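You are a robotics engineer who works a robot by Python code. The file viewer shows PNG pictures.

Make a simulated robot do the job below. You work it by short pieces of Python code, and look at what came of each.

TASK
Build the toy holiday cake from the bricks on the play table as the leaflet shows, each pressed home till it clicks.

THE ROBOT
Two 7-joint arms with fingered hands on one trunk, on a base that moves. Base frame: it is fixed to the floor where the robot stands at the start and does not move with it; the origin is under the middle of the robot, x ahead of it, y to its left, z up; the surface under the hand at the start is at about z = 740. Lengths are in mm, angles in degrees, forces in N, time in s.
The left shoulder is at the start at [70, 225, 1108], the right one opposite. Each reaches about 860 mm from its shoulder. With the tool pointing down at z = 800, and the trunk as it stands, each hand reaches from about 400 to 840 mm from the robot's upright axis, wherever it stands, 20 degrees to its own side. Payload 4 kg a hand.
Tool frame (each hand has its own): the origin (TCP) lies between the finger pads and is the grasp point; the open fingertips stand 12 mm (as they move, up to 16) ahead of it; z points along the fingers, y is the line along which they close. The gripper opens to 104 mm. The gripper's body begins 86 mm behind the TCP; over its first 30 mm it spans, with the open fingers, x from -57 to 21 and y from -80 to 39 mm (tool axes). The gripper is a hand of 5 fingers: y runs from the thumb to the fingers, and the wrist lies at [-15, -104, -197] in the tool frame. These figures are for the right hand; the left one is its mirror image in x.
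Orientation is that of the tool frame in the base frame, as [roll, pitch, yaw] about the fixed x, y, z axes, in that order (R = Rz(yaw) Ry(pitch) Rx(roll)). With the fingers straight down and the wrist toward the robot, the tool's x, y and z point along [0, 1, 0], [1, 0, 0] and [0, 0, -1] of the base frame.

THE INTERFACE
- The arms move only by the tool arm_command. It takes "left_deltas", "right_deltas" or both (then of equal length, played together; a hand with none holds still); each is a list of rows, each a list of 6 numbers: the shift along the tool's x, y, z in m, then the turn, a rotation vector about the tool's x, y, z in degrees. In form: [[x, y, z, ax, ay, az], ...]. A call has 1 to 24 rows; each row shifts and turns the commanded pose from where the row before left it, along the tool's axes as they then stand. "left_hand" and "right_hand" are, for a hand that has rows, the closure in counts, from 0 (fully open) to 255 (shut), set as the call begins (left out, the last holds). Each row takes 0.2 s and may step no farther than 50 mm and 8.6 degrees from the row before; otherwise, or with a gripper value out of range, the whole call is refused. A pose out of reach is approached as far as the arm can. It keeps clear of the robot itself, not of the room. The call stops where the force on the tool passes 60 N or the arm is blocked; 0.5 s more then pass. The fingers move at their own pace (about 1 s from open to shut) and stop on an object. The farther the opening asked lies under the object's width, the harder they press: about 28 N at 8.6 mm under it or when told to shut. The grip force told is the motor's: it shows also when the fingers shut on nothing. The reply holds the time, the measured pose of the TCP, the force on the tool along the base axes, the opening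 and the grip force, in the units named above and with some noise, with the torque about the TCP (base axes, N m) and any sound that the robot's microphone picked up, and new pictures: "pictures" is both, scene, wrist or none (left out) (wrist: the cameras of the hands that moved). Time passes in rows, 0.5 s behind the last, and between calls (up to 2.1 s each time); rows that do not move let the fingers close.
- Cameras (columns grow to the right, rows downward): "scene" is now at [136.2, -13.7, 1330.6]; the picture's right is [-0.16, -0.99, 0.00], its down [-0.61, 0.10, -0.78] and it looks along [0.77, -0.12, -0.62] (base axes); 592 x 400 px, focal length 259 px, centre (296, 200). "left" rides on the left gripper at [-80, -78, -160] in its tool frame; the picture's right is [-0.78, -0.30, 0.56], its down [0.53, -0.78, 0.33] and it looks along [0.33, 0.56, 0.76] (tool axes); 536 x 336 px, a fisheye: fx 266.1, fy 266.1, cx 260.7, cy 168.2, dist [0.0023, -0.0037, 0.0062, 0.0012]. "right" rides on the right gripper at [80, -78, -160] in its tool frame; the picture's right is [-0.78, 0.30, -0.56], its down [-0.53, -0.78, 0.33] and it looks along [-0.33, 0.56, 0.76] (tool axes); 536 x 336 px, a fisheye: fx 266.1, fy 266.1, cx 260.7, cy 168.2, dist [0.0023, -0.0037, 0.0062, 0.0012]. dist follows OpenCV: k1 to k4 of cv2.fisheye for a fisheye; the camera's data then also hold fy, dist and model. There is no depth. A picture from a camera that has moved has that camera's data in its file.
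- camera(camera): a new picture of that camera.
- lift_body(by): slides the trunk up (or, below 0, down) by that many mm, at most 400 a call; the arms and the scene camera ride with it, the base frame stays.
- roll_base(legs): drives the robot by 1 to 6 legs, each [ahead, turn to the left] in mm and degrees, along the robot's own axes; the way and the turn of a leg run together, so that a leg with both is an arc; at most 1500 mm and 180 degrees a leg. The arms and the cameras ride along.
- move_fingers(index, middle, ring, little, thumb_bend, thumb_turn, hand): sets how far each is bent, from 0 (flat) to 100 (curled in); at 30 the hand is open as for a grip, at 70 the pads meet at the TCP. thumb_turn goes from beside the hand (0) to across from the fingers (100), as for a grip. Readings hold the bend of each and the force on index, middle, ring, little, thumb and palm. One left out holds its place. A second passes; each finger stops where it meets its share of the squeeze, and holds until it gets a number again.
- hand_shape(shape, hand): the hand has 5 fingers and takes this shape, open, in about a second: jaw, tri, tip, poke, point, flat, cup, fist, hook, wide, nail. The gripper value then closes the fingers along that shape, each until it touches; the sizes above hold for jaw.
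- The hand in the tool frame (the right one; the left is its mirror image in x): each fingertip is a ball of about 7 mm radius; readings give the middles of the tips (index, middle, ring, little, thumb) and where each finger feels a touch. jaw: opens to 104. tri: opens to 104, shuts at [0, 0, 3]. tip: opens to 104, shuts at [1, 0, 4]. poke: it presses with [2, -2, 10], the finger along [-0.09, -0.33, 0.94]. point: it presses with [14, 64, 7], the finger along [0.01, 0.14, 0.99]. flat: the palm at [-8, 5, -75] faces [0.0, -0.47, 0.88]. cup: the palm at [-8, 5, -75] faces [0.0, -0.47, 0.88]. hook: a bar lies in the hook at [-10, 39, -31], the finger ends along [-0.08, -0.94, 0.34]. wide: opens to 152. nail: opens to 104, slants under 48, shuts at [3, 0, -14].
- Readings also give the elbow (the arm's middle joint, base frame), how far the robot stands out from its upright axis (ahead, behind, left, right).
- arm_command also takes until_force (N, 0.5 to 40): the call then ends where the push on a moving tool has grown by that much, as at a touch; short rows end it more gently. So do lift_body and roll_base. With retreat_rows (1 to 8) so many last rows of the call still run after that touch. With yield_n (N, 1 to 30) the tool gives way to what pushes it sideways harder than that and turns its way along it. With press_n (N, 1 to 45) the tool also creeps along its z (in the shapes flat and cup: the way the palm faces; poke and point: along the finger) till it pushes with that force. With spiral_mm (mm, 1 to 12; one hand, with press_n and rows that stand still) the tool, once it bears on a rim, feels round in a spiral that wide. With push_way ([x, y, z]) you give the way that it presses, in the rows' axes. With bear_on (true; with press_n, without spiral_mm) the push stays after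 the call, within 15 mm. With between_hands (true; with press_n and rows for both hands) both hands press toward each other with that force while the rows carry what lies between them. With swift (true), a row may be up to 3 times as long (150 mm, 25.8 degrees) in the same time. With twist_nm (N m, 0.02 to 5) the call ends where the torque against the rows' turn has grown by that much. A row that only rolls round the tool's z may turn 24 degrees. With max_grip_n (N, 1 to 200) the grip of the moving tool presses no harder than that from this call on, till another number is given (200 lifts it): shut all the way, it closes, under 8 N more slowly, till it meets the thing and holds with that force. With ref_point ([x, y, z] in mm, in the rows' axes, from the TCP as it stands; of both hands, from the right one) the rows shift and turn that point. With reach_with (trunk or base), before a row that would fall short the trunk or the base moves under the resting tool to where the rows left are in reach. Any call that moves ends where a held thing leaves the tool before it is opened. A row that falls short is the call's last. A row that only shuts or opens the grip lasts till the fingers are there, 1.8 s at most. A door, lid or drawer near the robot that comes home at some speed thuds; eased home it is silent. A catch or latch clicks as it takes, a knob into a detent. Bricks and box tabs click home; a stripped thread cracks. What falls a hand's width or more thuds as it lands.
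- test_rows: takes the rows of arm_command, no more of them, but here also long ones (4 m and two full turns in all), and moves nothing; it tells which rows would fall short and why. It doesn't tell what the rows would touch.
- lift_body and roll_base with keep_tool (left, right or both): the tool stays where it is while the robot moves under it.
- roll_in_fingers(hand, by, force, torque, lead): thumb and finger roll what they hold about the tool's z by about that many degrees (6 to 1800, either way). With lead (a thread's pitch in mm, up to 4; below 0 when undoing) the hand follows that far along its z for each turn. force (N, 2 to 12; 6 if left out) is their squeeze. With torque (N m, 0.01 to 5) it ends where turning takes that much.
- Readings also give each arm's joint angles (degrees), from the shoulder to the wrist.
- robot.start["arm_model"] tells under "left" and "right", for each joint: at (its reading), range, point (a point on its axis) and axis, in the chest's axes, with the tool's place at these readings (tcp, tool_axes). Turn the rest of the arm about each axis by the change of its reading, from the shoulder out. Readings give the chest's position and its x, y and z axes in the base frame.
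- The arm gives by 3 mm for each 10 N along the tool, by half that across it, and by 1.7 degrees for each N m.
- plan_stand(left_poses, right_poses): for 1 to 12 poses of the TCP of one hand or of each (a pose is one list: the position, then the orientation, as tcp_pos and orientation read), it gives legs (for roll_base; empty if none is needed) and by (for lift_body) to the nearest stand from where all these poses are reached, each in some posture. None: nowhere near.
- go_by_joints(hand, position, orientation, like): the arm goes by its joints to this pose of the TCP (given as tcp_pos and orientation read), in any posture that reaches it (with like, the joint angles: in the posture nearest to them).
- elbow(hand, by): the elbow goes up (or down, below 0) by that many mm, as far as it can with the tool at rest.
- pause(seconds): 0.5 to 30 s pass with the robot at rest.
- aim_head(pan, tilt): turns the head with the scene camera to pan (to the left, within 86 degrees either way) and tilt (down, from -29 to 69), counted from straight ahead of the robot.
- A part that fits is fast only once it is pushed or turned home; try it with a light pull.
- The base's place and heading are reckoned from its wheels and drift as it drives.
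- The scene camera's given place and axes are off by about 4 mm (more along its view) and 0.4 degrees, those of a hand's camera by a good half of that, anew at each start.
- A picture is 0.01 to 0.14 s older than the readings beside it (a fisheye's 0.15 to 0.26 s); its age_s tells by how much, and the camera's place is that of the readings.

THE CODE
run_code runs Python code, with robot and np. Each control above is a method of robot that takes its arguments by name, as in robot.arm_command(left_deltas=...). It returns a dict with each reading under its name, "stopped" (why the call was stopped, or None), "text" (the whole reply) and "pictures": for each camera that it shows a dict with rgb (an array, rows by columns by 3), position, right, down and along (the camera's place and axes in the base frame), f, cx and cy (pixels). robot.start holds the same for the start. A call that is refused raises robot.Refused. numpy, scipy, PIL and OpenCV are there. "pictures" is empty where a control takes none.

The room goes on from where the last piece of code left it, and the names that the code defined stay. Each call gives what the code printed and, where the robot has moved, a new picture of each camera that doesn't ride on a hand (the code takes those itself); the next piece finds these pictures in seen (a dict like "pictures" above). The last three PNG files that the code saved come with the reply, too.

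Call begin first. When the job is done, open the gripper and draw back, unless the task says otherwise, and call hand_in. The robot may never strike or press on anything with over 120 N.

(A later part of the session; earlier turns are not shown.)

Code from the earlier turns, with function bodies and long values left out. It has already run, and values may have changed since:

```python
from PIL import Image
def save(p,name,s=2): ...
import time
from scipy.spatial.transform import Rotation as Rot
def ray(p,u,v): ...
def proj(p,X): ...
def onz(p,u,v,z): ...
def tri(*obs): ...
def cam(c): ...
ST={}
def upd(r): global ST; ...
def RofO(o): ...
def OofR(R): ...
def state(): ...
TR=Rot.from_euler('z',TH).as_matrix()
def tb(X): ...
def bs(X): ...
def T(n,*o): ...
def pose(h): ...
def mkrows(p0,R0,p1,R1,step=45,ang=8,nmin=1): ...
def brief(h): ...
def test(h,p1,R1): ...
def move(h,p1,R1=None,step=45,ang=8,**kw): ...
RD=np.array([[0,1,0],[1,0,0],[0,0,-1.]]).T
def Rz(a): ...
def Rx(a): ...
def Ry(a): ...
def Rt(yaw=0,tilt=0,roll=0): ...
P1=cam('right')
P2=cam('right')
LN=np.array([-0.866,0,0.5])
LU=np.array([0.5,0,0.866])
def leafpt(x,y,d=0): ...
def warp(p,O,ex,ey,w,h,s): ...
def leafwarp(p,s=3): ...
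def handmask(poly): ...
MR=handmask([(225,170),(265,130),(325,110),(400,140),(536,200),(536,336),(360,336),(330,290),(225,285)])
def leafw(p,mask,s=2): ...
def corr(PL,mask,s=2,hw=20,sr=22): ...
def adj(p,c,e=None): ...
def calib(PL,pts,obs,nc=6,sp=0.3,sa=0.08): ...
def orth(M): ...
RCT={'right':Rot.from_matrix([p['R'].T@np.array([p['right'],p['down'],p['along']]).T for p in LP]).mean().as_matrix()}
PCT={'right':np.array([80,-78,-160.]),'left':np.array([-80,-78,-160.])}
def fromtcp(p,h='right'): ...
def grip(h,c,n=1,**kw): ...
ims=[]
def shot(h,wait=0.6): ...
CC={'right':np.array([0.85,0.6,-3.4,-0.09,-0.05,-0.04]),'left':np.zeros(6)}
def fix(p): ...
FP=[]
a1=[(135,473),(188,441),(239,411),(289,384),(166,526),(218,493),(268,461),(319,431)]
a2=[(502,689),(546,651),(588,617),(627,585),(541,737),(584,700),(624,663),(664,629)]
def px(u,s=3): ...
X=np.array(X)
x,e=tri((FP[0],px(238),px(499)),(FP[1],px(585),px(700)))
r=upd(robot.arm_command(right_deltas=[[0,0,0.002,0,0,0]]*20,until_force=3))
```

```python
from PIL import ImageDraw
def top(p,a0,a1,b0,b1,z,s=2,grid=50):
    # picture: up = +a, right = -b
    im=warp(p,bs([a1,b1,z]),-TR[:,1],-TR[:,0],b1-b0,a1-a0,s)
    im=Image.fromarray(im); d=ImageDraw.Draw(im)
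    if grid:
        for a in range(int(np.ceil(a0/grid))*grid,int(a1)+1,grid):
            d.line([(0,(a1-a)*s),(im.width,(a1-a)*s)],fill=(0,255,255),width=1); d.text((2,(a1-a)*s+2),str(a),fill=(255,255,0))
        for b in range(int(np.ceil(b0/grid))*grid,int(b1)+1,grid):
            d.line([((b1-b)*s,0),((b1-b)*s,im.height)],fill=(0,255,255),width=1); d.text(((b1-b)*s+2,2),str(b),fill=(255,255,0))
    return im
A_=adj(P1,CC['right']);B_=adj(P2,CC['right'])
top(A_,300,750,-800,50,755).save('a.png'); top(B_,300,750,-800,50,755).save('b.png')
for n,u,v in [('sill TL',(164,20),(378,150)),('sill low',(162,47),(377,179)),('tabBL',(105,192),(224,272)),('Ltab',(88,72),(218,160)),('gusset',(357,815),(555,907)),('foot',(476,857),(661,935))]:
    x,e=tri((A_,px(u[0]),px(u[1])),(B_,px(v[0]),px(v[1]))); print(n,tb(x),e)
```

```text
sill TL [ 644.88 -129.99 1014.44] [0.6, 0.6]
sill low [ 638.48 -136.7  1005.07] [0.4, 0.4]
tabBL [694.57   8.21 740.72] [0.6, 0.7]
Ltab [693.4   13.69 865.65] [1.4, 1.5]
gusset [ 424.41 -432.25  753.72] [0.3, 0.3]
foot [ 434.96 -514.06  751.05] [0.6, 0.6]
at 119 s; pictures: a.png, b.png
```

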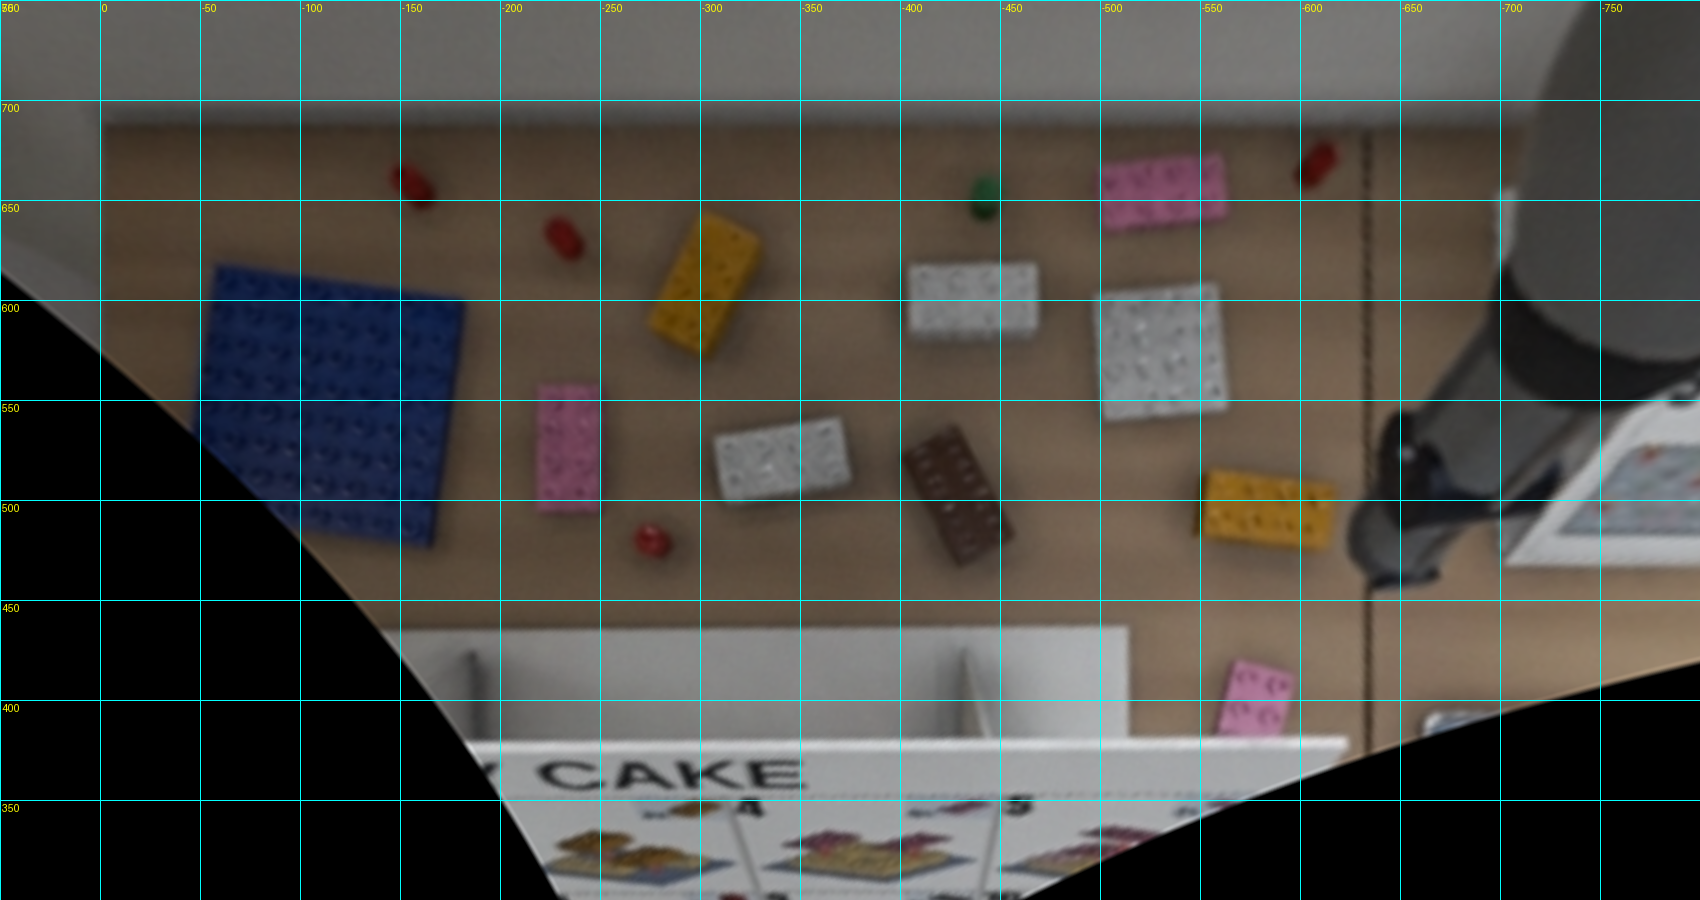

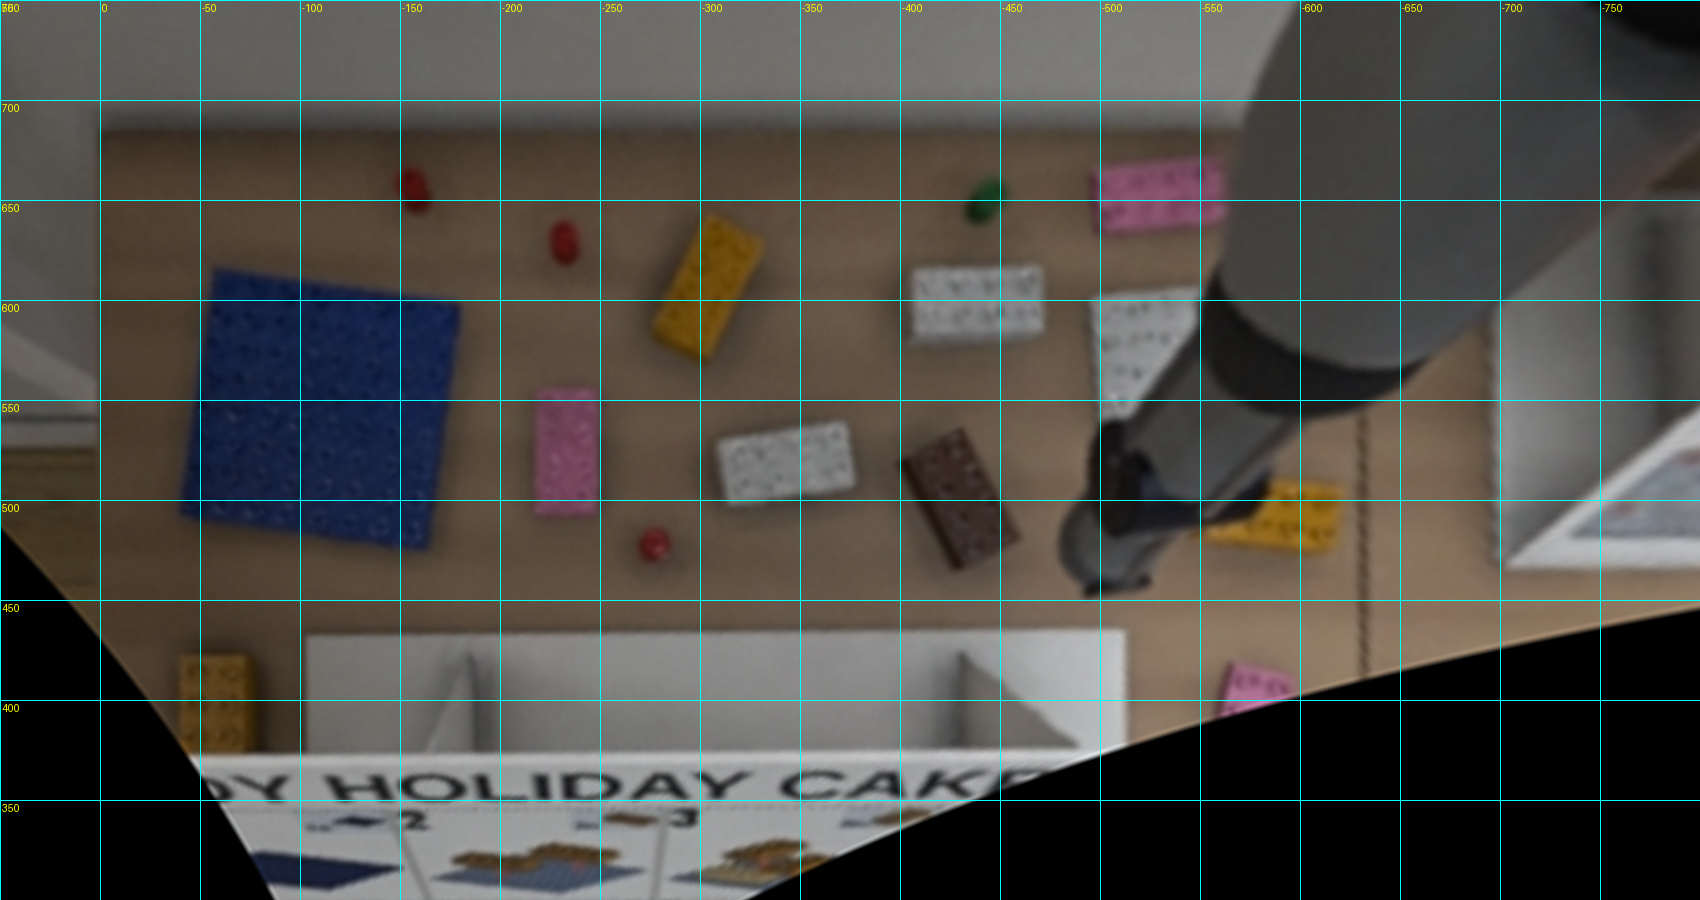

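```python
AM=robot.start['arm_model']
def rodr(k,t):
    K=np.array([[0,-k[2],k[1]],[k[2],0,-k[0]],[-k[1],k[0],0]]); return np.eye(3)+np.sin(t)*K+(1-np.cos(t))*K@K
AMN={h:dict(at=np.array(AM[h]['at']),rng=np.array(AM[h]['range']),pt=np.array(AM[h]['point']),ax=np.array([np.array(a)/np.linalg.norm(a) for a in AM[h]['axis']]),tcp=np.array(AM[h]['tcp']),R=orth(np.array(AM[h]['tool_axes']).T)) for h in AM}
def fk(h,q):
    m=AMN[h]; R=np.eye(3); t=np.zeros(3); P=[];A=[]
    for i in range(7):
        P.append(R@m['pt'][i]+t); A.append(R@m['ax'][i])
        Ri=rodr(m['ax'][i],np.radians(q[i]-m['at'][i]))
        t=t+R@(m['pt'][i]-Ri@m['pt'][i]); R=R@Ri
    return R@m['tcp']+t,R@m['R'],np.array(P),np.array(A)
def chest():
    return np.array(ST['chest position']),orth(np.array(ST['chest axes']).T)
for h in ('left','right'):
    c,Rc=chest(); p,R,P,A=fk(h,ST[h+'_joint angles']); print(c+Rc@p-pose(h)[0],Rot.from_matrix((Rc@R).T@pose(h)[1]).as_rotvec(degrees=True),c+Rc@P[3]-ST[h+'_elbow'])
    print(np.linalg.norm(P[3]-P[1]),np.linalg.norm(P[5]-P[3]),R.T@(P[5]-p),R.T@(P[6]-p))
def ik(h,p,R,q0,el=None,it=60):
    # chest frame; el: preferred direction for the elbow
    m=AMN[h]; q=np.array(q0,float); lo=m['rng'][:,0]+2; hi=m['rng'][:,1]-2; lo[3]=12
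    for k in range(it):
        pp,RR,P,A=fk(h,q)
        e=np.r_[(p-pp)/300,Rot.from_matrix(R@RR.T).as_rotvec()]
        J=np.vstack([np.cross(A,pp-P).T/300,A.T])
        free=np.ones(7,bool)
        for _ in range(2):
            Jf=J*free; Jp=Jf.T@np.linalg.inv(Jf@Jf.T+1e-4*np.eye(6)); dq=Jp@e
            if el is not None and k<it-12:
                Je=np.cross(A[:3],P[3]-P[:3]); g=np.r_[Je@el/300,np.zeros(4)]*free
                dq=dq+0.3*(np.eye(7)-Jp@Jf)@g*free
            dq=np.degrees(dq); bad=((q<=lo+1e-6)&(dq<0))|((q>=hi-1e-6)&(dq>0))
            if not bad.any(): break
            free&=~bad
        s=np.abs(dq).max(); dq*=min(1,20/max(s,1e-9)); q=np.clip(q+dq,lo,hi)
        if np.abs(e).max()<1e-4 and (el is None or k>=it-12): break
    pp,RR,P,A=fk(h,q)
    return q,np.linalg.norm(p-pp)+300*np.linalg.norm(Rot.from_matrix(R@RR.T).as_rotvec())
def seg(a,b,r0,r1,n):
    t=np.linspace(0,1,n)[:,None]; return np.c_[np.array(a)*(1-t)+np.array(b)*t,r0+(r1-r0)*t]
def handsph(h,w=45):
    y=w/2+7
    S=np.vstack([seg([8,y,0],[8,max(36,y*0.6+24),-42],7,10,4),seg([8,max(36,y*0.6+24),-42],[8,22,-82],10,14,3),seg([-9,y,0],[-9,max(36,y*0.6+24),-42],7,10,4),
      seg([0,-y,0],[0,-max(36,y*0.6+26),-45],8,14,4),seg([0,-max(36,y*0.6+26),-45],[0,-40,-95],16,23,3),
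      seg([-27,30,-40],[-47,24,-48],11,11,2),seg([-27,0,-35],[-44,-4,-42],11,11,2),seg([6,20,-85],[-42,14,-88],17,17,4),seg([2,-15,-105],[-37,-15,-105],21,21,3),
      seg([-15,-48,-122],[-15,-104,-197],41,48,4),seg([20,-85,-168],[85,-86,-172],15,30,4)])
    if h=='left': S[:,0]*=-1
    return S
BOX={ # table frame boxes lo,hi
 'wall':([699,-3000,0],[2000,3000,1015]),'wallL':([699,-190,0],[2000,3000,2500]),'win':([765,-3000,0],[2000,3000,2500]),
 'sill':([636,-1600,982],[800,-128,1022]),'ltab':([-8,12,0],[700,1500,866]),'foot':([240,-520,740],[438,-98,752]),
 'gus1':([330,-192,740],[428,-180,930]),'gus2':([330,-438,740],[428,-426,930]),'table':([-5,-1800,700],[700,12,735]),
 'lparts':([60,80,860],[480,1500,895]),'lpins':([60,240,860],[480,1500,975]),'lleaf':([440,135,860],[660,600,1135]),'efoot':([465,-1130,740],[660,-695,752])}
def dbox(X,lo,hi):
    d=np.maximum(np.array(lo)-X,X-np.array(hi)); return np.linalg.norm(np.maximum(d,0),axis=1)+np.minimum(d.max(1),0)
def dleaf(X,a0,b0,b1):
    Y=X-np.array([a0,0,740]); Y=np.c_[Y@LU,Y[:,1],Y@LN]; return dbox(Y,[0,b0,-6],[302,b1,0])
def clear_sph(S):
    X=S[:,:3]; out={k:(dbox(X,*v)-S[:,3]) for k,v in BOX.items()}
    out['leaf']=dleaf(X,241,-525,-96)-S[:,3]; out['eleaf']=dleaf(X,462,-1130,-695)-S[:,3]
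    k=min(out,key=lambda k:out[k].min()); return round(float(out[k].min()),1),k,int(out[k].argmin())
def sph(h,q,c,Rc,w=45):
    # c,Rc chest pose in table frame
    p,R,P,A=fk(h,q); H=handsph(h,w); H[:,:3]=H[:,:3]@R.T+p
    S=np.vstack([H,seg(P[5],P[3],46,50,9),seg(P[3],P[1],54,60,7)]); S[:,:3]=S[:,:3]@Rc.T+c
    return S
def chest_tb():
    c,Rc=chest(); return tb(c),TR.T@Rc
def clear_now(h,w=45): return clear_sph(sph(h,ST[h+'_joint angles'],*chest_tb(),w))
print(clear_now('right'),clear_now('left'),len(handsph('right')))
def Rtt(yaw=0,tilt=0,roll=0): return Rz(yaw)@RD@Rx(tilt)@Ry(roll)
def best(h,c,hd,p,R,w=45):
    Rc=Rz(hd); res=[]
    sg=-1 if h=='right' else 1
    for el in ([0,0,1],[0,sg*0.7,0.7],[0,sg,0]):
        q,e=ik(h,Rc.T@(np.array(p)-c),Rc.T@R,[70,40,-100,80,0,0,60],np.array(el,float),40)
        if e<1: res.append((clear_sph(sph(h,q,np.array(c),Rc,w)[8:][[i for i in range(len(handsph(h))+8) if i not in (3,4)]]),q))
    return max(res,key=lambda r:r[0][0]) if res else None
t0=time.time()
print(best('right',[-140,-325,1200],55,[608,-303,752],Rtt(65)),time.time()-t0)
```

```text
[0.19 0.55 0.23] [-0.11 -0.03  0.09] [1.28 2.34 0.45]
330.6457169541505 310.72452364438465 [  15.   -104.46 -197.32] [  15.    -71.37 -153.41]
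[ 0.23 -0.36  0.92] [ 0.09 -0.01  0.09] [-0.13 -1.22  0.64]
330.657432085867 310.6425620911464 [ -15.06 -104.4  -197.2 ] [ -15.03  -71.32 -153.29]
(72.0, 'table', 11) (262.8, 'lpins', 46) 37
((19.0, 'sill', 22), array([  88.89,   75.67, -145.  ,   67.92,    9.01,   19.48,   84.94])) 0.10980463027954102
at 119 s; pictures: none, as the robot has not moved
```

```python
BR={'plate':(548,-110,-8),'r1':(657,-157,None),'r2':(630,-232,None),'r3':(479,-277,None),'r4':(667,-608,None),'g':(650,-442,None),
'o1':(608,-303,-25),'o2':(495,-583,85),'o3':(392,-57,0),'p1':(527,-234,0),'p2':(657,-532,95),'p3':(390,-577,-12),'w1':(601,-437,90),'w2':(520,-342,97),'b1':(502,-430,27),'w44':(576,-530,4)}
def cl(h,q,c,Rc,w):
    S=sph(h,q,np.array(c,float),Rc,w); S=S[[i for i in range(len(S)) if i not in (0,7,11)]]; return clear_sph(S)
def best(h,c,hd,p,R,w=45):
    Rc=Rz(hd); res=[]; sg=-1 if h=='right' else 1
    for el in ([0,0,1],[0,sg*0.7,0.7]):
        q,e=ik(h,Rc.T@(np.array(p)-c),Rc.T@R,[70,40,-100,80,0,0,60],np.array(el,float),36)
        if e<1: res.append((cl(h,q,c,Rc,w),q))
    return max(res,key=lambda r:r[0][0]) if res else None
del BOX['table']
for h,c,hd in [('right',[-150,-325,1250],55),('left',[-150,-325,1250],-55)]:
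  print(h)
  for n,(a,b,y) in BR.items():
    yaws=range(-120,150,30) if y is None else [((y+k*90+180)%360)-180 for k in range(4)]
    out=[]
    for yw in yaws:
        w=25 if y is None else (45 if abs((yw-y)%180-90)<1 else 76)
        if n=='w44': w=76
        if n=='plate': w=140
        rr=[]
        for roll in ([0,-25,25] if y is None else [0]):
            r=best(h,c,hd,[a,b,752],Rtt(yw,0,roll),w)
            if r: rr.append((r[0][0],r[0][1],roll))
        if rr:
            m=max(rr)
            if m[0]>-15: out.append(f"{yw}/w{w}/r{m[2]}:{m[0]:.0f}{m[1]}")
    print(n,' '.join(out))
```

```text
right
plate -8/w140/r0:-15leaf 82/w140/r0:-6gus1
r1 -30/w25/r25:-2leaf 0/w25/r25:-4wall 30/w25/r-25:-1wall 60/w25/r-25:-0wall 90/w25/r-25:9wall
r2 -90/w25/r25:8sill -60/w25/r0:8leaf -30/w25/r0:24wall 0/w25/r0:23wall 30/w25/r-25:26wall 60/w25/r-25:19gus1 90/w25/r-25:36wall 120/w25/r-25:-1sill
r3 -120/w25/r0:17foot -90/w25/r-25:34foot -60/w25/r-25:6leaf 60/w25/r25:22leaf 90/w25/r25:35foot 120/w25/r25:14sill
r4 -90/w25/r25:-2wall -60/w25/r25:9sill -30/w25/r25:-4wall 0/w25/r0:-14wall 30/w25/r-25:-11wall
g -90/w25/r25:8sill -60/w25/r25:-2leaf -30/w25/r25:5leaf 0/w25/r25:3wall 30/w25/r-25:6wall 60/w25/r-25:7wall 90/w25/r-25:16wall
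o1 -25/w76/r0:25leaf 65/w45/r0:19sill
o2 85/w76/r0:17eleaf 175/w45/r0:-10eleaf -95/w76/r0:17leaf -5/w45/r0:18leaf
o3 -180/w76/r0:-3leaf
p1 90/w45/r0:46leaf -90/w45/r0:27leaf
p2 5/w45/r0:-10wall
p3 -12/w76/r0:-10leaf 168/w76/r0:33foot
w1 90/w76/r0:-9sill 0/w45/r0:18leaf
w2 97/w76/r0:-12gus2 -173/w45/r0:-12sill -83/w76/r0:27leaf
b1 117/w45/r0:32sill -153/w76/r0:10sill
w44 4/w76/r0:13leaf -86/w76/r0:14wall
left
plate -8/w140/r0:-8leaf 82/w140/r0:30sill -98/w140/r0:24ltab
r1 -90/w25/r25:9wall -30/w25/r25:-1wall 0/w25/r25:-4wall 30/w25/r-25:6wall 60/w25/r-25:3leaf 90/w25/r-25:8wall
r2 -90/w25/r25:32gus1 -60/w25/r25:20gus1 -30/w25/r25:21leaf 0/w25/r25:23wall 30/w25/r0:24wall 60/w25/r0:8wall 90/w25/r-25:8sill 120/w25/r-25:-8wall
r3 -120/w25/r-25:13sill -90/w25/r-25:19gus1 -60/w25/r-25:-11gus1 60/w25/r25:9leaf 90/w25/r25:34foot 120/w25/r0:17foot
r4 
g -90/w25/r25:16wall -60/w25/r25:7wall -30/w25/r25:6wall 0/w25/r25:3wall 30/w25/r0:4wall
o1 -25/w76/r0:31wall 65/w45/r0:20wall
o2 -95/w76/r0:22gus2
o3 -180/w76/r0:23leaf
p1 90/w45/r0:33sill -180/w76/r0:-15sill -90/w45/r0:5gus1
p2 5/w45/r0:-10wall
p3 78/w45/r0:18foot 168/w76/r0:-2leaf
w1 -90/w76/r0:-9sill 0/w45/r0:24gus2
w2 97/w76/r0:32sill -173/w45/r0:-13sill -83/w76/r0:32leaf
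b1 117/w45/r0:10gus2 -153/w76/r0:-0sill -63/w45/r0:-1leaf
w44 4/w76/r0:6leaf -86/w76/r0:14sill
at 119 s; pictures: none, as the robot has not moved
```

```python
def settle(t=0.5): return upd(robot.pause(seconds=t))
def move(h,p1,R1=None,step=45,ang=8,quiet=False,wait=0.5,**kw):
    p0,R0=pose(h); p1=np.asarray(p1,float)
    if R1 is None: R1=R0
    rows=mkrows(p0,R0,p1,R1,step,ang); msg=''
    for i in range(0,len(rows),24):
        r=upd(robot.arm_command(**{h+'_deltas':rows[i:i+24]},**kw))
        if r['stopped']: msg=r['stopped']; print('STOPPED',msg); break
    if wait: settle(wait)
    ST['stopped']=msg or None
    p,R=pose(h)
    e=np.linalg.norm(p-p1); ea=np.degrees(np.linalg.norm(Rot.from_matrix(R.T@R1).as_rotvec()))
    if (e>5 or ea>1.5) and not quiet: print('off',round(e,1),round(ea,1))
    return r
move('right',bs([100,-560,950]),Rt(10,0))
upd(robot.hand_shape(shape='tri',hand='left')); grip('left',200)
move('left',bs([120,-100,1080]),Rt(0,-10)); print(brief('left'))
LL=[]
for x,y,d,yaw,tilt in [(40,200,110,0,-30),(40,170,55,0,-30),(190,170,55,0,-30),(270,120,55,0,-30),(130,230,50,-10,-25),(-10,200,55,-15,-30),(70,110,70,-30,-20),(120,170,110,20,-10),(70,170,120,-45,-10),(100,170,150,-70,0)]:
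    move('left',leafpt(x,y,d),Rt(yaw,tilt)); LL.append(shot('left'))
print(brief('left'))
ML=np.ascontiguousarray(np.roll(MR[:,::-1],-14,1)); yy,xx=np.mgrid[:336,:536]; ML[np.hypot(xx-260.7,yy-168.2)>280]=0; ML[:,-16:]=0
ptsL,obsL=corr(LL,ML); print(len(ptsL),np.bincount(obsL[:,1].astype(int)))
CC['left']=calib(LL,ptsL,obsL,6,0.6,0.08)
save(LL[-1],'a.png',2)
```

```text
left tb=[ 119.91  -99.05 1080.7 ] o=[170.3  -0.3 105.3] F=[ 0.6  0.  -0.5] w=21.5 g=0.0 el=[-178.46  179.87 1239.8 ] q=[ 18.6  58.6 -48.2 138.5  10.  -74.5  64.8] stop=None
left tb=[ 198.36 -202.62  956.7 ] o=[-179.9    0.3   35.3] F=[-0.7 -1.1 -0.4] w=21.5 g=0.1 el=[  18.91   96.43 1336.4 ] q=[  76.5   37.1 -116.7   89.4  101.8  -21.5  -34.3] stop=None
268 [199 151 158 105 176 179 171 164 176  90]
c [ 0.24  0.49 -1.74 -0.    0.25  0.01] sd [0.78 1.03 1.07 0.08 0.1  0.1 ] plane [ 9.07  0.27 -0.  ] rms 0.12156877708256106
[[-0.05 -0.51 -0.48 -0.02 -0.   -0.  ]
 [ 0.04  0.4   0.07  0.   -0.05  0.03]
 [-0.64 -0.34 -0.18  0.04  0.01  0.05]
 [ 0.21  0.1   0.17 -0.07 -0.05 -0.06]
 [ 0.08 -0.25  0.23  0.01  0.01 -0.03]
 [ 0.37  0.16  0.22  0.11  0.01  0.04]
 [-0.44  0.4   0.17  0.03 -0.06 -0.02]
 [ 0.05  0.2   0.11 -0.05  0.07  0.02]
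 [ 0.01 -0.77 -0.46 -0.11  0.03  0.01]
 [ 0.15  0.31 -0.01  0.02  0.03 -0.02]]
at 150 s; pictures: scene, a.png
```

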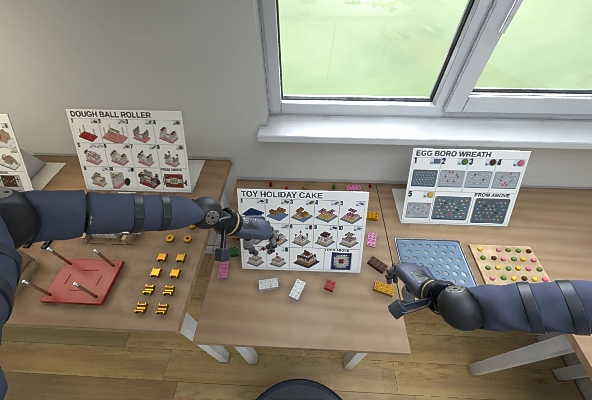

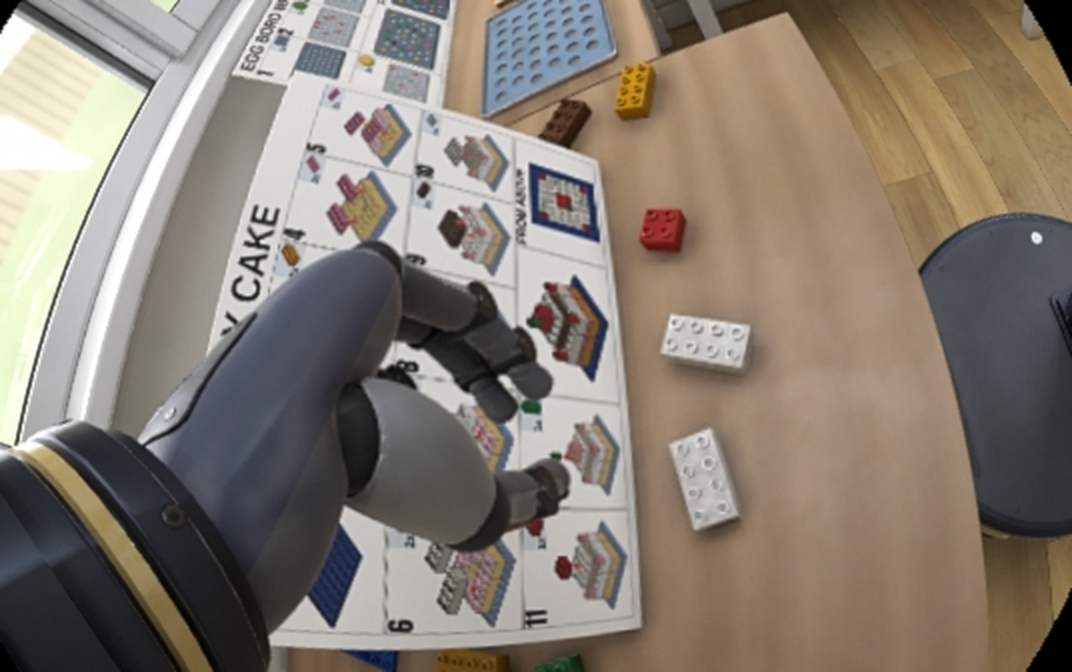

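```python
move('left',bs([120,-180,1080]),Rt(-55,-40))
move('right',bs([100,-450,1030]),Rt(0,0))
def ovs(p,h,w=45,s=2):
    im=Image.fromarray(np.asarray(p['rgb']).astype(np.uint8)); im=im.resize((im.width*s,im.height*s),Image.LANCZOS); d=ImageDraw.Draw(im)
    S=sph(h,ST[h+'_joint angles'],*chest(),w)
    for x in S:
        v=x[:3]-p['position']; 
        if v@p['along']<20: continue
        e1=np.cross(v,[0.1,0.2,1]); e1/=np.linalg.norm(e1); e2=np.cross(v,e1); e2/=np.linalg.norm(e2)
        t=np.linspace(0,2*np.pi,24)[:,None]; uv=(proj(p,x[:3]+x[3]*(np.cos(t)*e1+np.sin(t)*e2))+0.5)*s
        d.line([tuple(u) for u in uv],fill=(0,255,0),width=1)
    return im
H1=shot('left'); ovs(H1,'right').save('a.png')
upd(robot.aim_head(pan=-10,tilt=50))
move('right',bs([100,-450,1150]),Rt(90,0))
H2=shot('left'); ovs(H2,'right').save('b.png')
ovs(cam('scene'),'right',s=3).save('c.png'); print(brief('left'),brief('right'))
```

```text
left tb=[ 119.49 -179.8  1078.4 ] o=[139.8  -0.2  50. ] F=[ 0.  -0.2 -0.3] w=21.5 g=0.0 el=[-220.23  189.01 1246.9 ] q=[  5.9  62.4 -41.5 118.4 138.2 -12.6 -93. ] stop=None right tb=[  98.65 -449.25 1149.6 ] o=[ 179.6   -0.1 -164.8] F=[-0.5  0.2 -0.6] w=43.3 g=0.1 el=[ -21.43 -817.31 1439.8 ] q=[ 103.4   60.8 -118.7  125.6  107.2  -39.4  -35.7] stop=None
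at 159 s; pictures: scene, a.png, b.png, c.png
```

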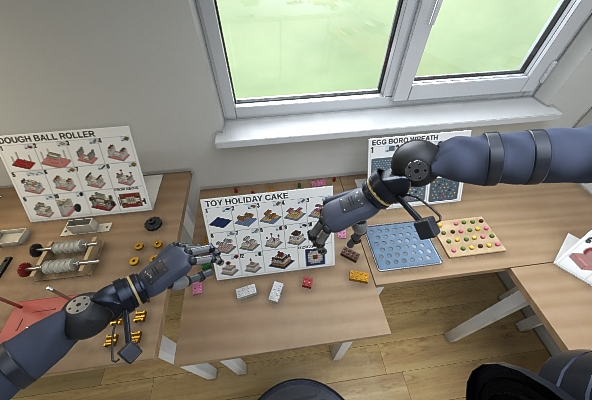

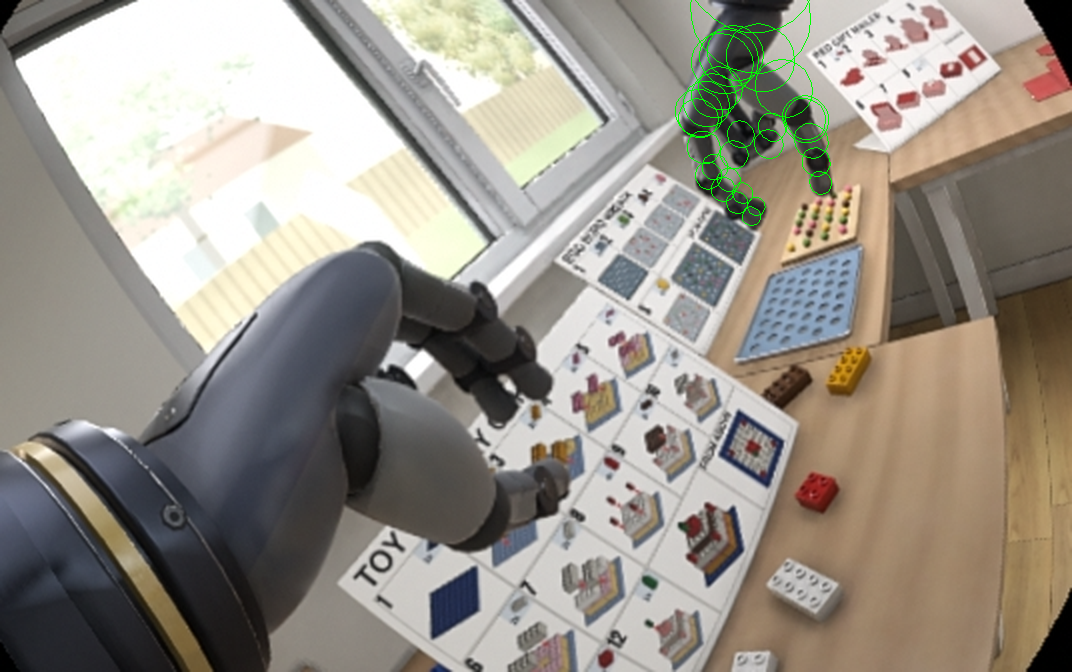

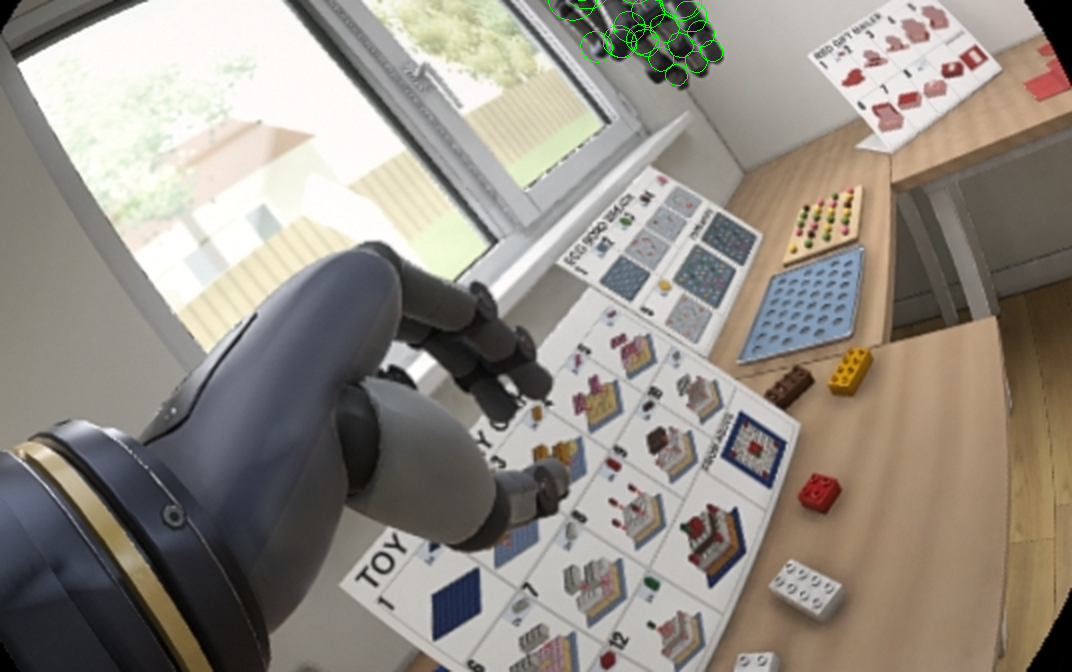

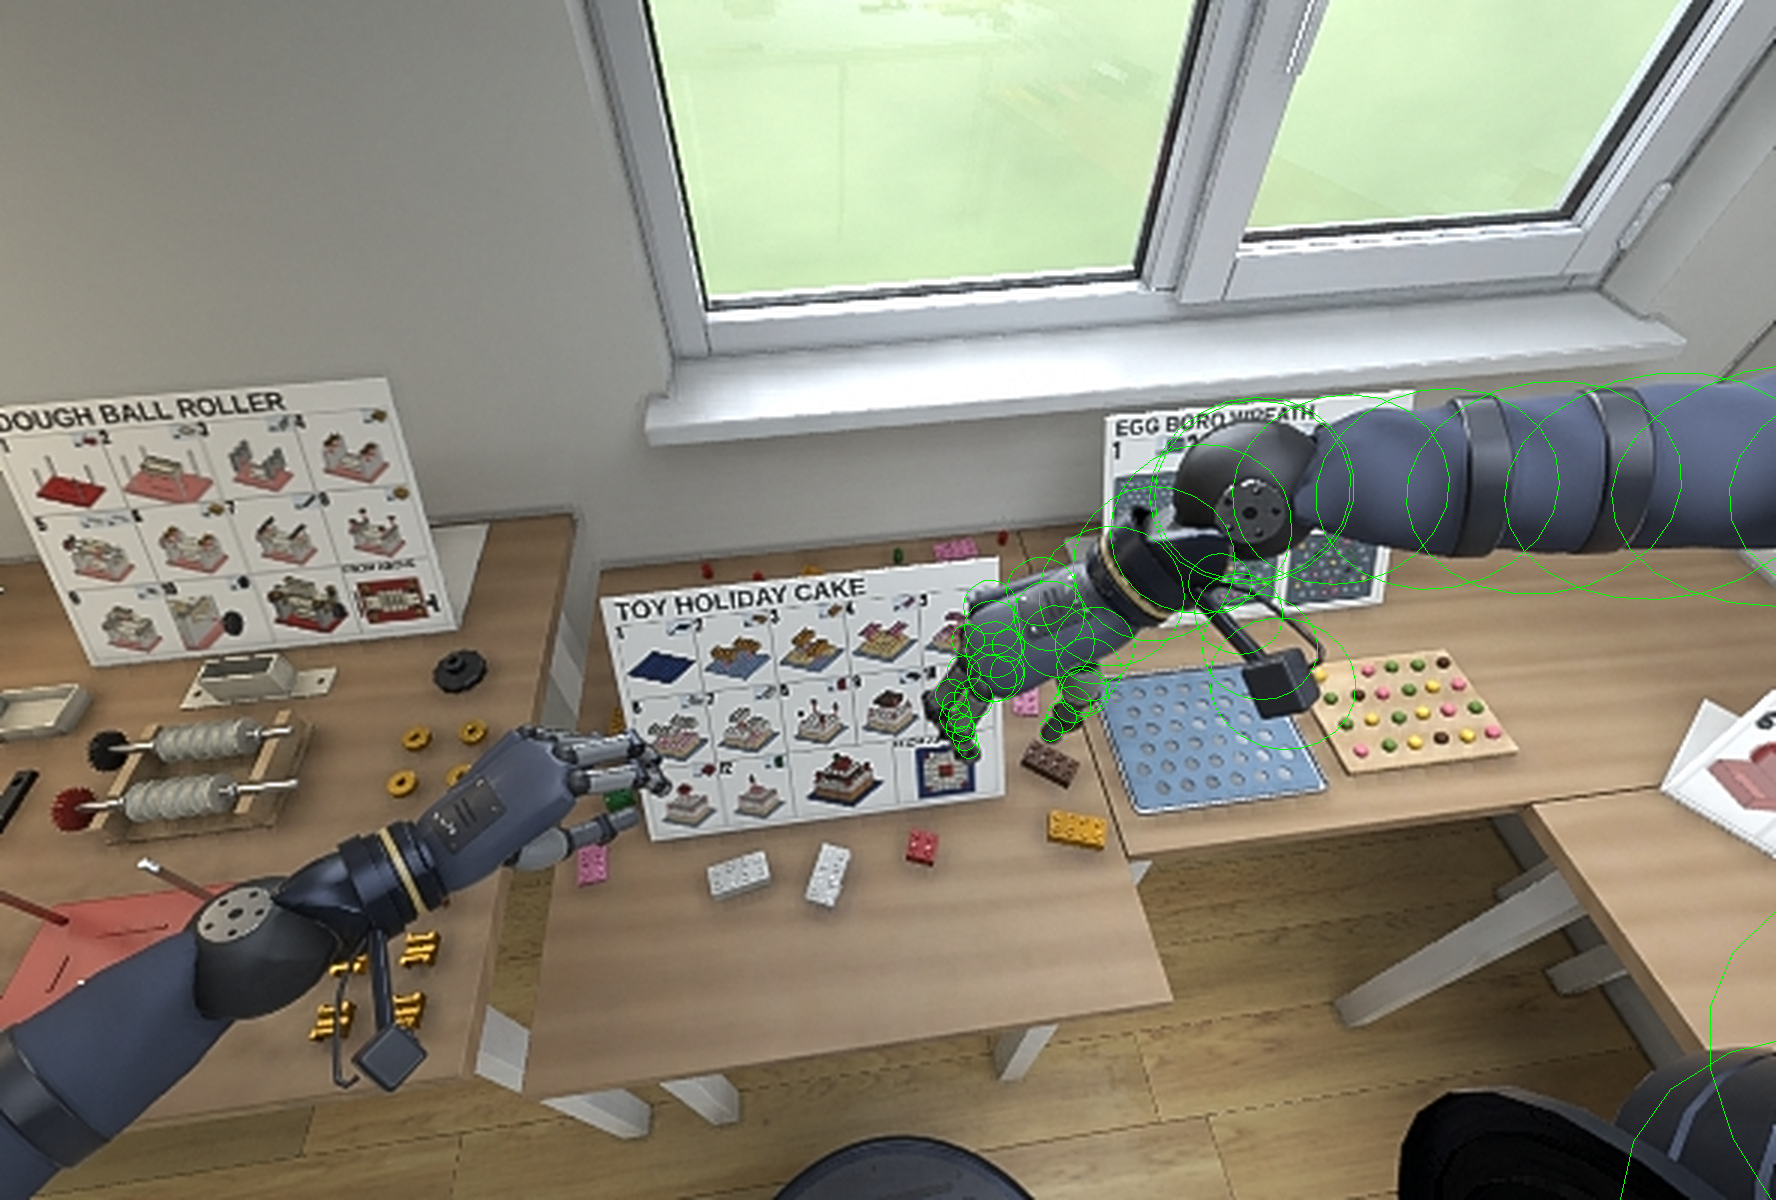

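```python
def handsph(h,w=45):
    y=w/2+7; yk=max(36,y*0.6+26)
    S=np.vstack([seg([8,y,2],[8,yk,-32],7,11,4),seg([8,yk,-32],[8,24,-82],11,14,3),seg([-9,y,2],[-9,yk,-32],7,11,4),
      seg([0,-y,2],[0,-max(36,y*0.6+26),-45],8,14,4),seg([0,-max(36,y*0.6+26),-45],[0,-40,-95],16,21,3),
      seg([-27,30,-40],[-47,24,-48],11,11,2),seg([-27,0,-35],[-44,-4,-42],11,11,2),seg([6,20,-85],[-42,14,-88],17,17,4),seg([2,-15,-105],[-37,-15,-105],21,21,3),
      seg([-15,-48,-122],[-15,-104,-197],35,42,4),seg([20,-95,-180],[85,-86,-170],20,27,4)])
    if h=='left': S[:,0]*=-1
    return S
def sph(h,q,c,Rc,w=45):
    p,R,P,A=fk(h,q); H=handsph(h,w); H[:,:3]=H[:,:3]@R.T+p
    S=np.vstack([H,seg(P[5],P[3],39,44,9),seg(P[3],P[1],50,56,7)]); S[:,:3]=S[:,:3]@Rc.T+c
    return S
from scipy.ndimage import gaussian_filter, map_coordinates
from scipy.optimize import minimize
def model(nx,ny,H,round_=False,studs=True,ws=0.5):
    # origin bottom centre, x = long axis. returns pts,tangent,n1,n2,weight
    P=[];Tn=[];N1=[];N2=[];W=[]
    def add(p,t,n1,n2,w): P.append(p);Tn.append(t);N1.append(n1);N2.append(n2);W.append(w)
    up=np.array([0,0,1.]); hx=nx*8-0.1; hy=ny*8-0.1
    if round_:
        for t in np.linspace(0,2*np.pi,28,endpoint=False):
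            n=np.array([np.cos(t),np.sin(t),0]); tt=np.array([-n[1],n[0],0])
            add(n*7.9+up*H,tt,up,n,1.); add(n*7.9,tt,n,n,1.)
    else:
        for n,tt,d,l in [([1,0,0],[0,1,0],hx,hy),([-1,0,0],[0,1,0],hx,hy),([0,1,0],[1,0,0],hy,hx),([0,-1,0],[1,0,0],hy,hx)]:
            n=np.array(n,float);tt=np.array(tt,float)
            for s in np.arange(-l+1.5,l-1,1.5):
                add(n*d+tt*s+up*H,tt,up,n,1.); add(n*d+tt*s,tt,n,n,0.7)
        for sx in (-1,1):
            for sy in (-1,1):
                for z in np.arange(1.5,H-1,1.5): add(np.array([sx*hx,sy*hy,z]),up,np.array([sx,0,0.]),np.array([0,sy,0.]),1.)
    if studs:
        for i in range(nx):
            for j in range(ny):
                c=np.array([(i-(nx-1)/2)*16,(j-(ny-1)/2)*16,H+4.5])
                for r,m in ((4.7,14),(3.0,10)):
                    for t in np.linspace(0,2*np.pi,m,endpoint=False):
                        n=np.array([np.cos(t),np.sin(t),0]); add(c+n*r,np.array([-n[1],n[0],0]),up,up,ws)
    return dict(P=np.array(P),T=np.array(Tn),N1=np.array(N1),N2=np.array(N2),W=np.array(W),nx=nx,ny=ny,H=H)
def grads(p,sg):
    k=('g',sg)
    if k not in p:
        im=np.sqrt(np.asarray(p['rgb']).astype(np.float32)+8)*16
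        p[k]=[(gaussian_filter(im[...,c],sg,order=(0,1)),gaussian_filter(im[...,c],sg,order=(1,0))) for c in range(3)]
    return p[k]
def vis(M,p,pos,R,occ=None):
    X=M['P']@R.T+pos; v=p['position']-X; v/=np.linalg.norm(v,axis=1)[:,None]
    ok=(np.sum(v*(M['N1']@R.T),1)>0.03)|(np.sum(v*(M['N2']@R.T),1)>0.03)
    uv=proj(p,X); H_,W_=p['rgb'].shape[:2]
    ok&=(uv[:,0]>3)&(uv[:,0]<W_-4)&(uv[:,1]>3)&(uv[:,1]<H_-4)&(np.hypot(uv[:,0]-p['cx'],uv[:,1]-p['cy'])<295)
    if occ is not None:
        ok&=~occ(p,X,uv)
    return ok
def score(M,p,pos,R,ok,sg):
    X=M['P'][ok]@R.T+pos; uv=proj(p,X); t=proj(p,X+0.3*M['T'][ok]@R.T)-uv; t/=np.linalg.norm(t,axis=1)[:,None]+1e-9
    g=grads(p,sg); s=0; co=[uv[:,1],uv[:,0]]
    for gx,gy in g: s=s+(map_coordinates(gx,co,order=1)*t[:,1]-map_coordinates(gy,co,order=1)*t[:,0])**2
    return float(np.sum(M['W'][ok]*(s+1)**0.35))
def handocc(p,X,uv):
    if 'hand' not in p: return np.zeros(len(X),bool)
    h=p['hand']; tips=p['tips']; sx=-1 if h=='left' else 1
    S=[]
    for i in range(2):
        t=tips[i]
        if t[2]>-25: yk=max(36,t[1]*0.6+26); S+=[seg(t,[t[0],yk,-32],8.5,12,6),seg([t[0],yk,-32],[t[0],24,-82],12,15,5)]
    t=tips[4]; yk=-max(36,-t[1]*0.6+26); S+=[seg(t,[0,yk,-45],10,15,7),seg([0,yk,-45],[0,-40,-95],18,24,5),seg([4*sx,20,-85],[-5*sx,-50,-122],18,30,6),seg([-15*sx,-48,-122],[-15*sx,-80,-165],38,42,3),seg([-27*sx,30,-40],[-27*sx,0,-35],13,13,3)]
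    S=np.vstack(S); C=S[:,:3]@p['Rt'].T+p['pt']-p['position']; D=X-p['position']; L=np.linalg.norm(D,axis=1); D=D/L[:,None]
    t=np.clip(D@C.T,0,L[:,None]); d2=(C**2).sum(1)[None]-2*t*(D@C.T)+t**2
    return (d2<S[:,3][None]**2).any(1)
def fit(M,PL,pos,R,dof='xyw',rng=6,occ=handocc,prior=None,frame=None):
    pos=np.array(pos,float); F=np.eye(3) if frame is None else frame
    def mk(x):
        d=np.zeros(6)
        for k,v in zip(dof,x): d['xyzuvw'.index(k)]=v
        Rr=Rot.from_rotvec(np.radians(F@d[3:]*1.5)).as_matrix(); c=R@np.array([0,0,M['H']/2])
        return pos+F@d[:3]+c-Rr@c,Rr@R
    x=np.zeros(len(dof))
    for sg in ((2.0,1.2,0.7) if rng>2 else (1.2,0.7)):
        oks=[vis(M,p,*mk(x),occ) for p in PL]
        def f(x):
            a,b=mk(x); return -sum(score(M,p,a,b,o,sg) for p,o in zip(PL,oks) if o.any())+(0 if prior is None else float(np.sum((x/np.array(prior))**2))*3)
        if sg==2.0 or (rng<=2 and sg==1.2 and rng>0):
            g=np.arange(-rng,rng+0.1,1.5 if rng>2 else 1.0); c=[]
            for u in g:
                for v in g:
                    y=x.copy(); y[0]=u;y[1]=v; c.append((f(y),tuple(y)))
            x=np.array(min(c)[1])
        s=minimize(f,x,method='Nelder-Mead',options=dict(initial_simplex=np.vstack([x,x+np.eye(len(x))*sg*0.6]),xatol=0.03,fatol=0.05,maxfev=600)); x=s.x
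    a,b=mk(x); return a,b,-s.fun/max(1e-6,sum(M['W'][o].sum() for o in oks))
def ov(p,items,half=None,s=6,center=None,occ=handocc):
    uvs=[proj(p,M['P'][vis(M,p,a,R,occ)]@R.T+a) for M,a,R in items]
    al=np.vstack([proj(p,M['P']@R.T+a) for M,a,R in items])
    c=(al.min(0)+al.max(0))/2 if center is None else np.array(center)
    if half is None: half=int((al.max(0)-al.min(0)).max()/2+12); s=max(2,min(8,int(300/half)))
    x0,y0=int(c[0]-half),int(c[1]-half)
    im=Image.fromarray(np.asarray(p['rgb']).astype(np.uint8)).crop((x0,y0,x0+2*half,y0+2*half)).resize((2*half*s,2*half*s),Image.BICUBIC)
    a=np.asarray(im).astype(float); a=np.clip(255*(a/max(60,np.percentile(a,99.5)))**0.8,0,255); im=Image.fromarray(a.astype(np.uint8)); d=ImageDraw.Draw(im)
    for k,uv in enumerate(uvs):
        for u,v in (uv-[x0,y0]+0.5)*s: d.rectangle([u-0.5,v-0.5,u+0.5,v+0.5],fill=[(0,255,0),(255,0,255),(0,255,255)][k%3])
    return im
def sheet(ims,name,h=520):
    ims=[i.resize((int(i.width*h/i.height),h),Image.LANCZOS) if i.height!=h else i for i in ims]
    o=Image.new('RGB',(sum(i.width for i in ims),h)); x=0
    for i in ims: o.paste(i,(x,0)); x+=i.width
    o.save(name)
def yawof(R): v=TR.T@R[:,0]; return np.degrees(np.arctan2(v[1],v[0]))
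M24=model(4,2,19.2); M22=model(2,2,19.2)
t0=time.time(); ims=[]
for PL in ([FP[1]],[FP[2]],FP[1:3]):
    a,R,sc=fit(M24,PL,bs([169,-302,740]),TR@Rz(-23),'xyw' if len(PL)==1 else 'xyzw'); print(tb(a),yawof(R),sc); ims.append(ov(PL[0],[(M24,a,R)]))
sheet(ims,'a.png'); print(time.time()-t0)
```

```text
[ 169.76 -302.32  740.  ] -23.172630917619607 9.340273173966425
[ 169.77 -301.94  740.  ] -23.011835507520594 7.700337699407745
[ 169.99 -302.12  739.22] -23.075185626757317 8.583546440270455
1.5965604782104492
at 159 s; pictures: a.png
```

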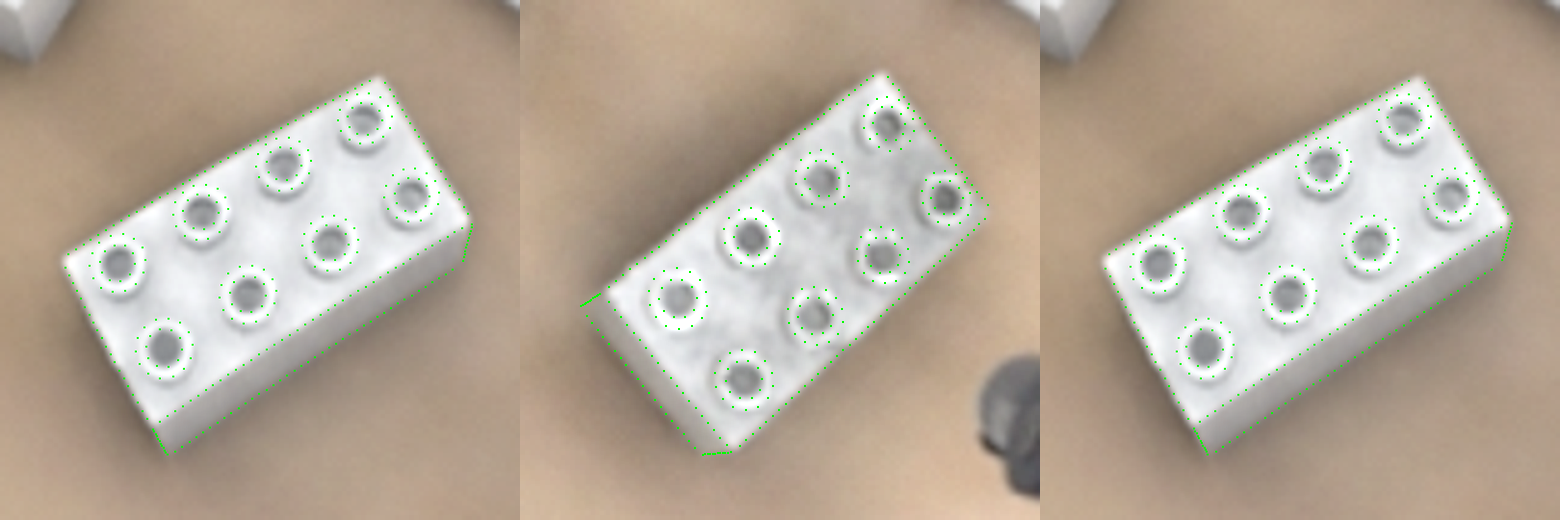

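```python
move('left',bs([60,-60,1100]),Rt(-30,-10))
def cnt(w): return int(np.clip(round(255*(1-w/104)),0,255))
def goto(h,p,R=None,tol=0.7,n=3,**kw):
    move(h,p,R,**kw)
    for i in range(n):
        if ST['stopped'] or np.linalg.norm(pose(h)[0]-p)<tol: break
        move(h,p,R,**kw)
w4=fit(M24,FP[1:3],bs([169,-302,740]),TR@Rz(-23))
move('right',w4[0]+[0,0,110],Rt(67,0),right_hand=cnt(48))
goto('right',w4[0]+[0,0,45],Rt(67,0))
p=shot('right'); a,R,sc=fit(M24,[p],w4[0],w4[1]); print(tb(a),yawof(R),sc,brief('right'))
im1=ov(p,[(M24,a,R)],half=70,s=4)
goto('right',a+[0,0,17.5],Rt(yawof(R)+90,0),step=10,until_force=5); print(brief('right'))
p=shot('right'); a2,R2,sc=fit(M24,[p],a,R); print(tb(a2),yawof(R2),sc, p['Rt'].T@(a2-p['pt']))
sheet([im1,ov(p,[(M24,a2,R2)],half=70,s=4)],'a.png')
```

```text
off 5.1 0.7
[ 169.47 -303.69  740.  ] -23.445950454944608 6.745947204701779 right tb=[ 169.78 -301.8   785.4 ] o=[180.   -0.1 172.4] F=[-0.3  1.1 -0.4] w=47.7 g=0.1 el=[  48.46 -600.88 1206.8 ] q=[  53.6   14.5 -116.4   62.4   57.6   -8.5   10.8] stop=None
right tb=[ 169.81 -303.98  757.3 ] o=[180.    0.  171.9] F=[0.6 0.2 0.4] w=47.7 g=0.1 el=[  50.09 -569.92 1198.5 ] q=[  54.1    9.  -126.3   54.    65.5   -0.8   11.2] stop=None
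[ 169.05 -303.88  740.  ] -23.286172193680404 5.981479097398677 [ 0.7  -0.52 17.27]
at 173 s; pictures: scene, a.png
```

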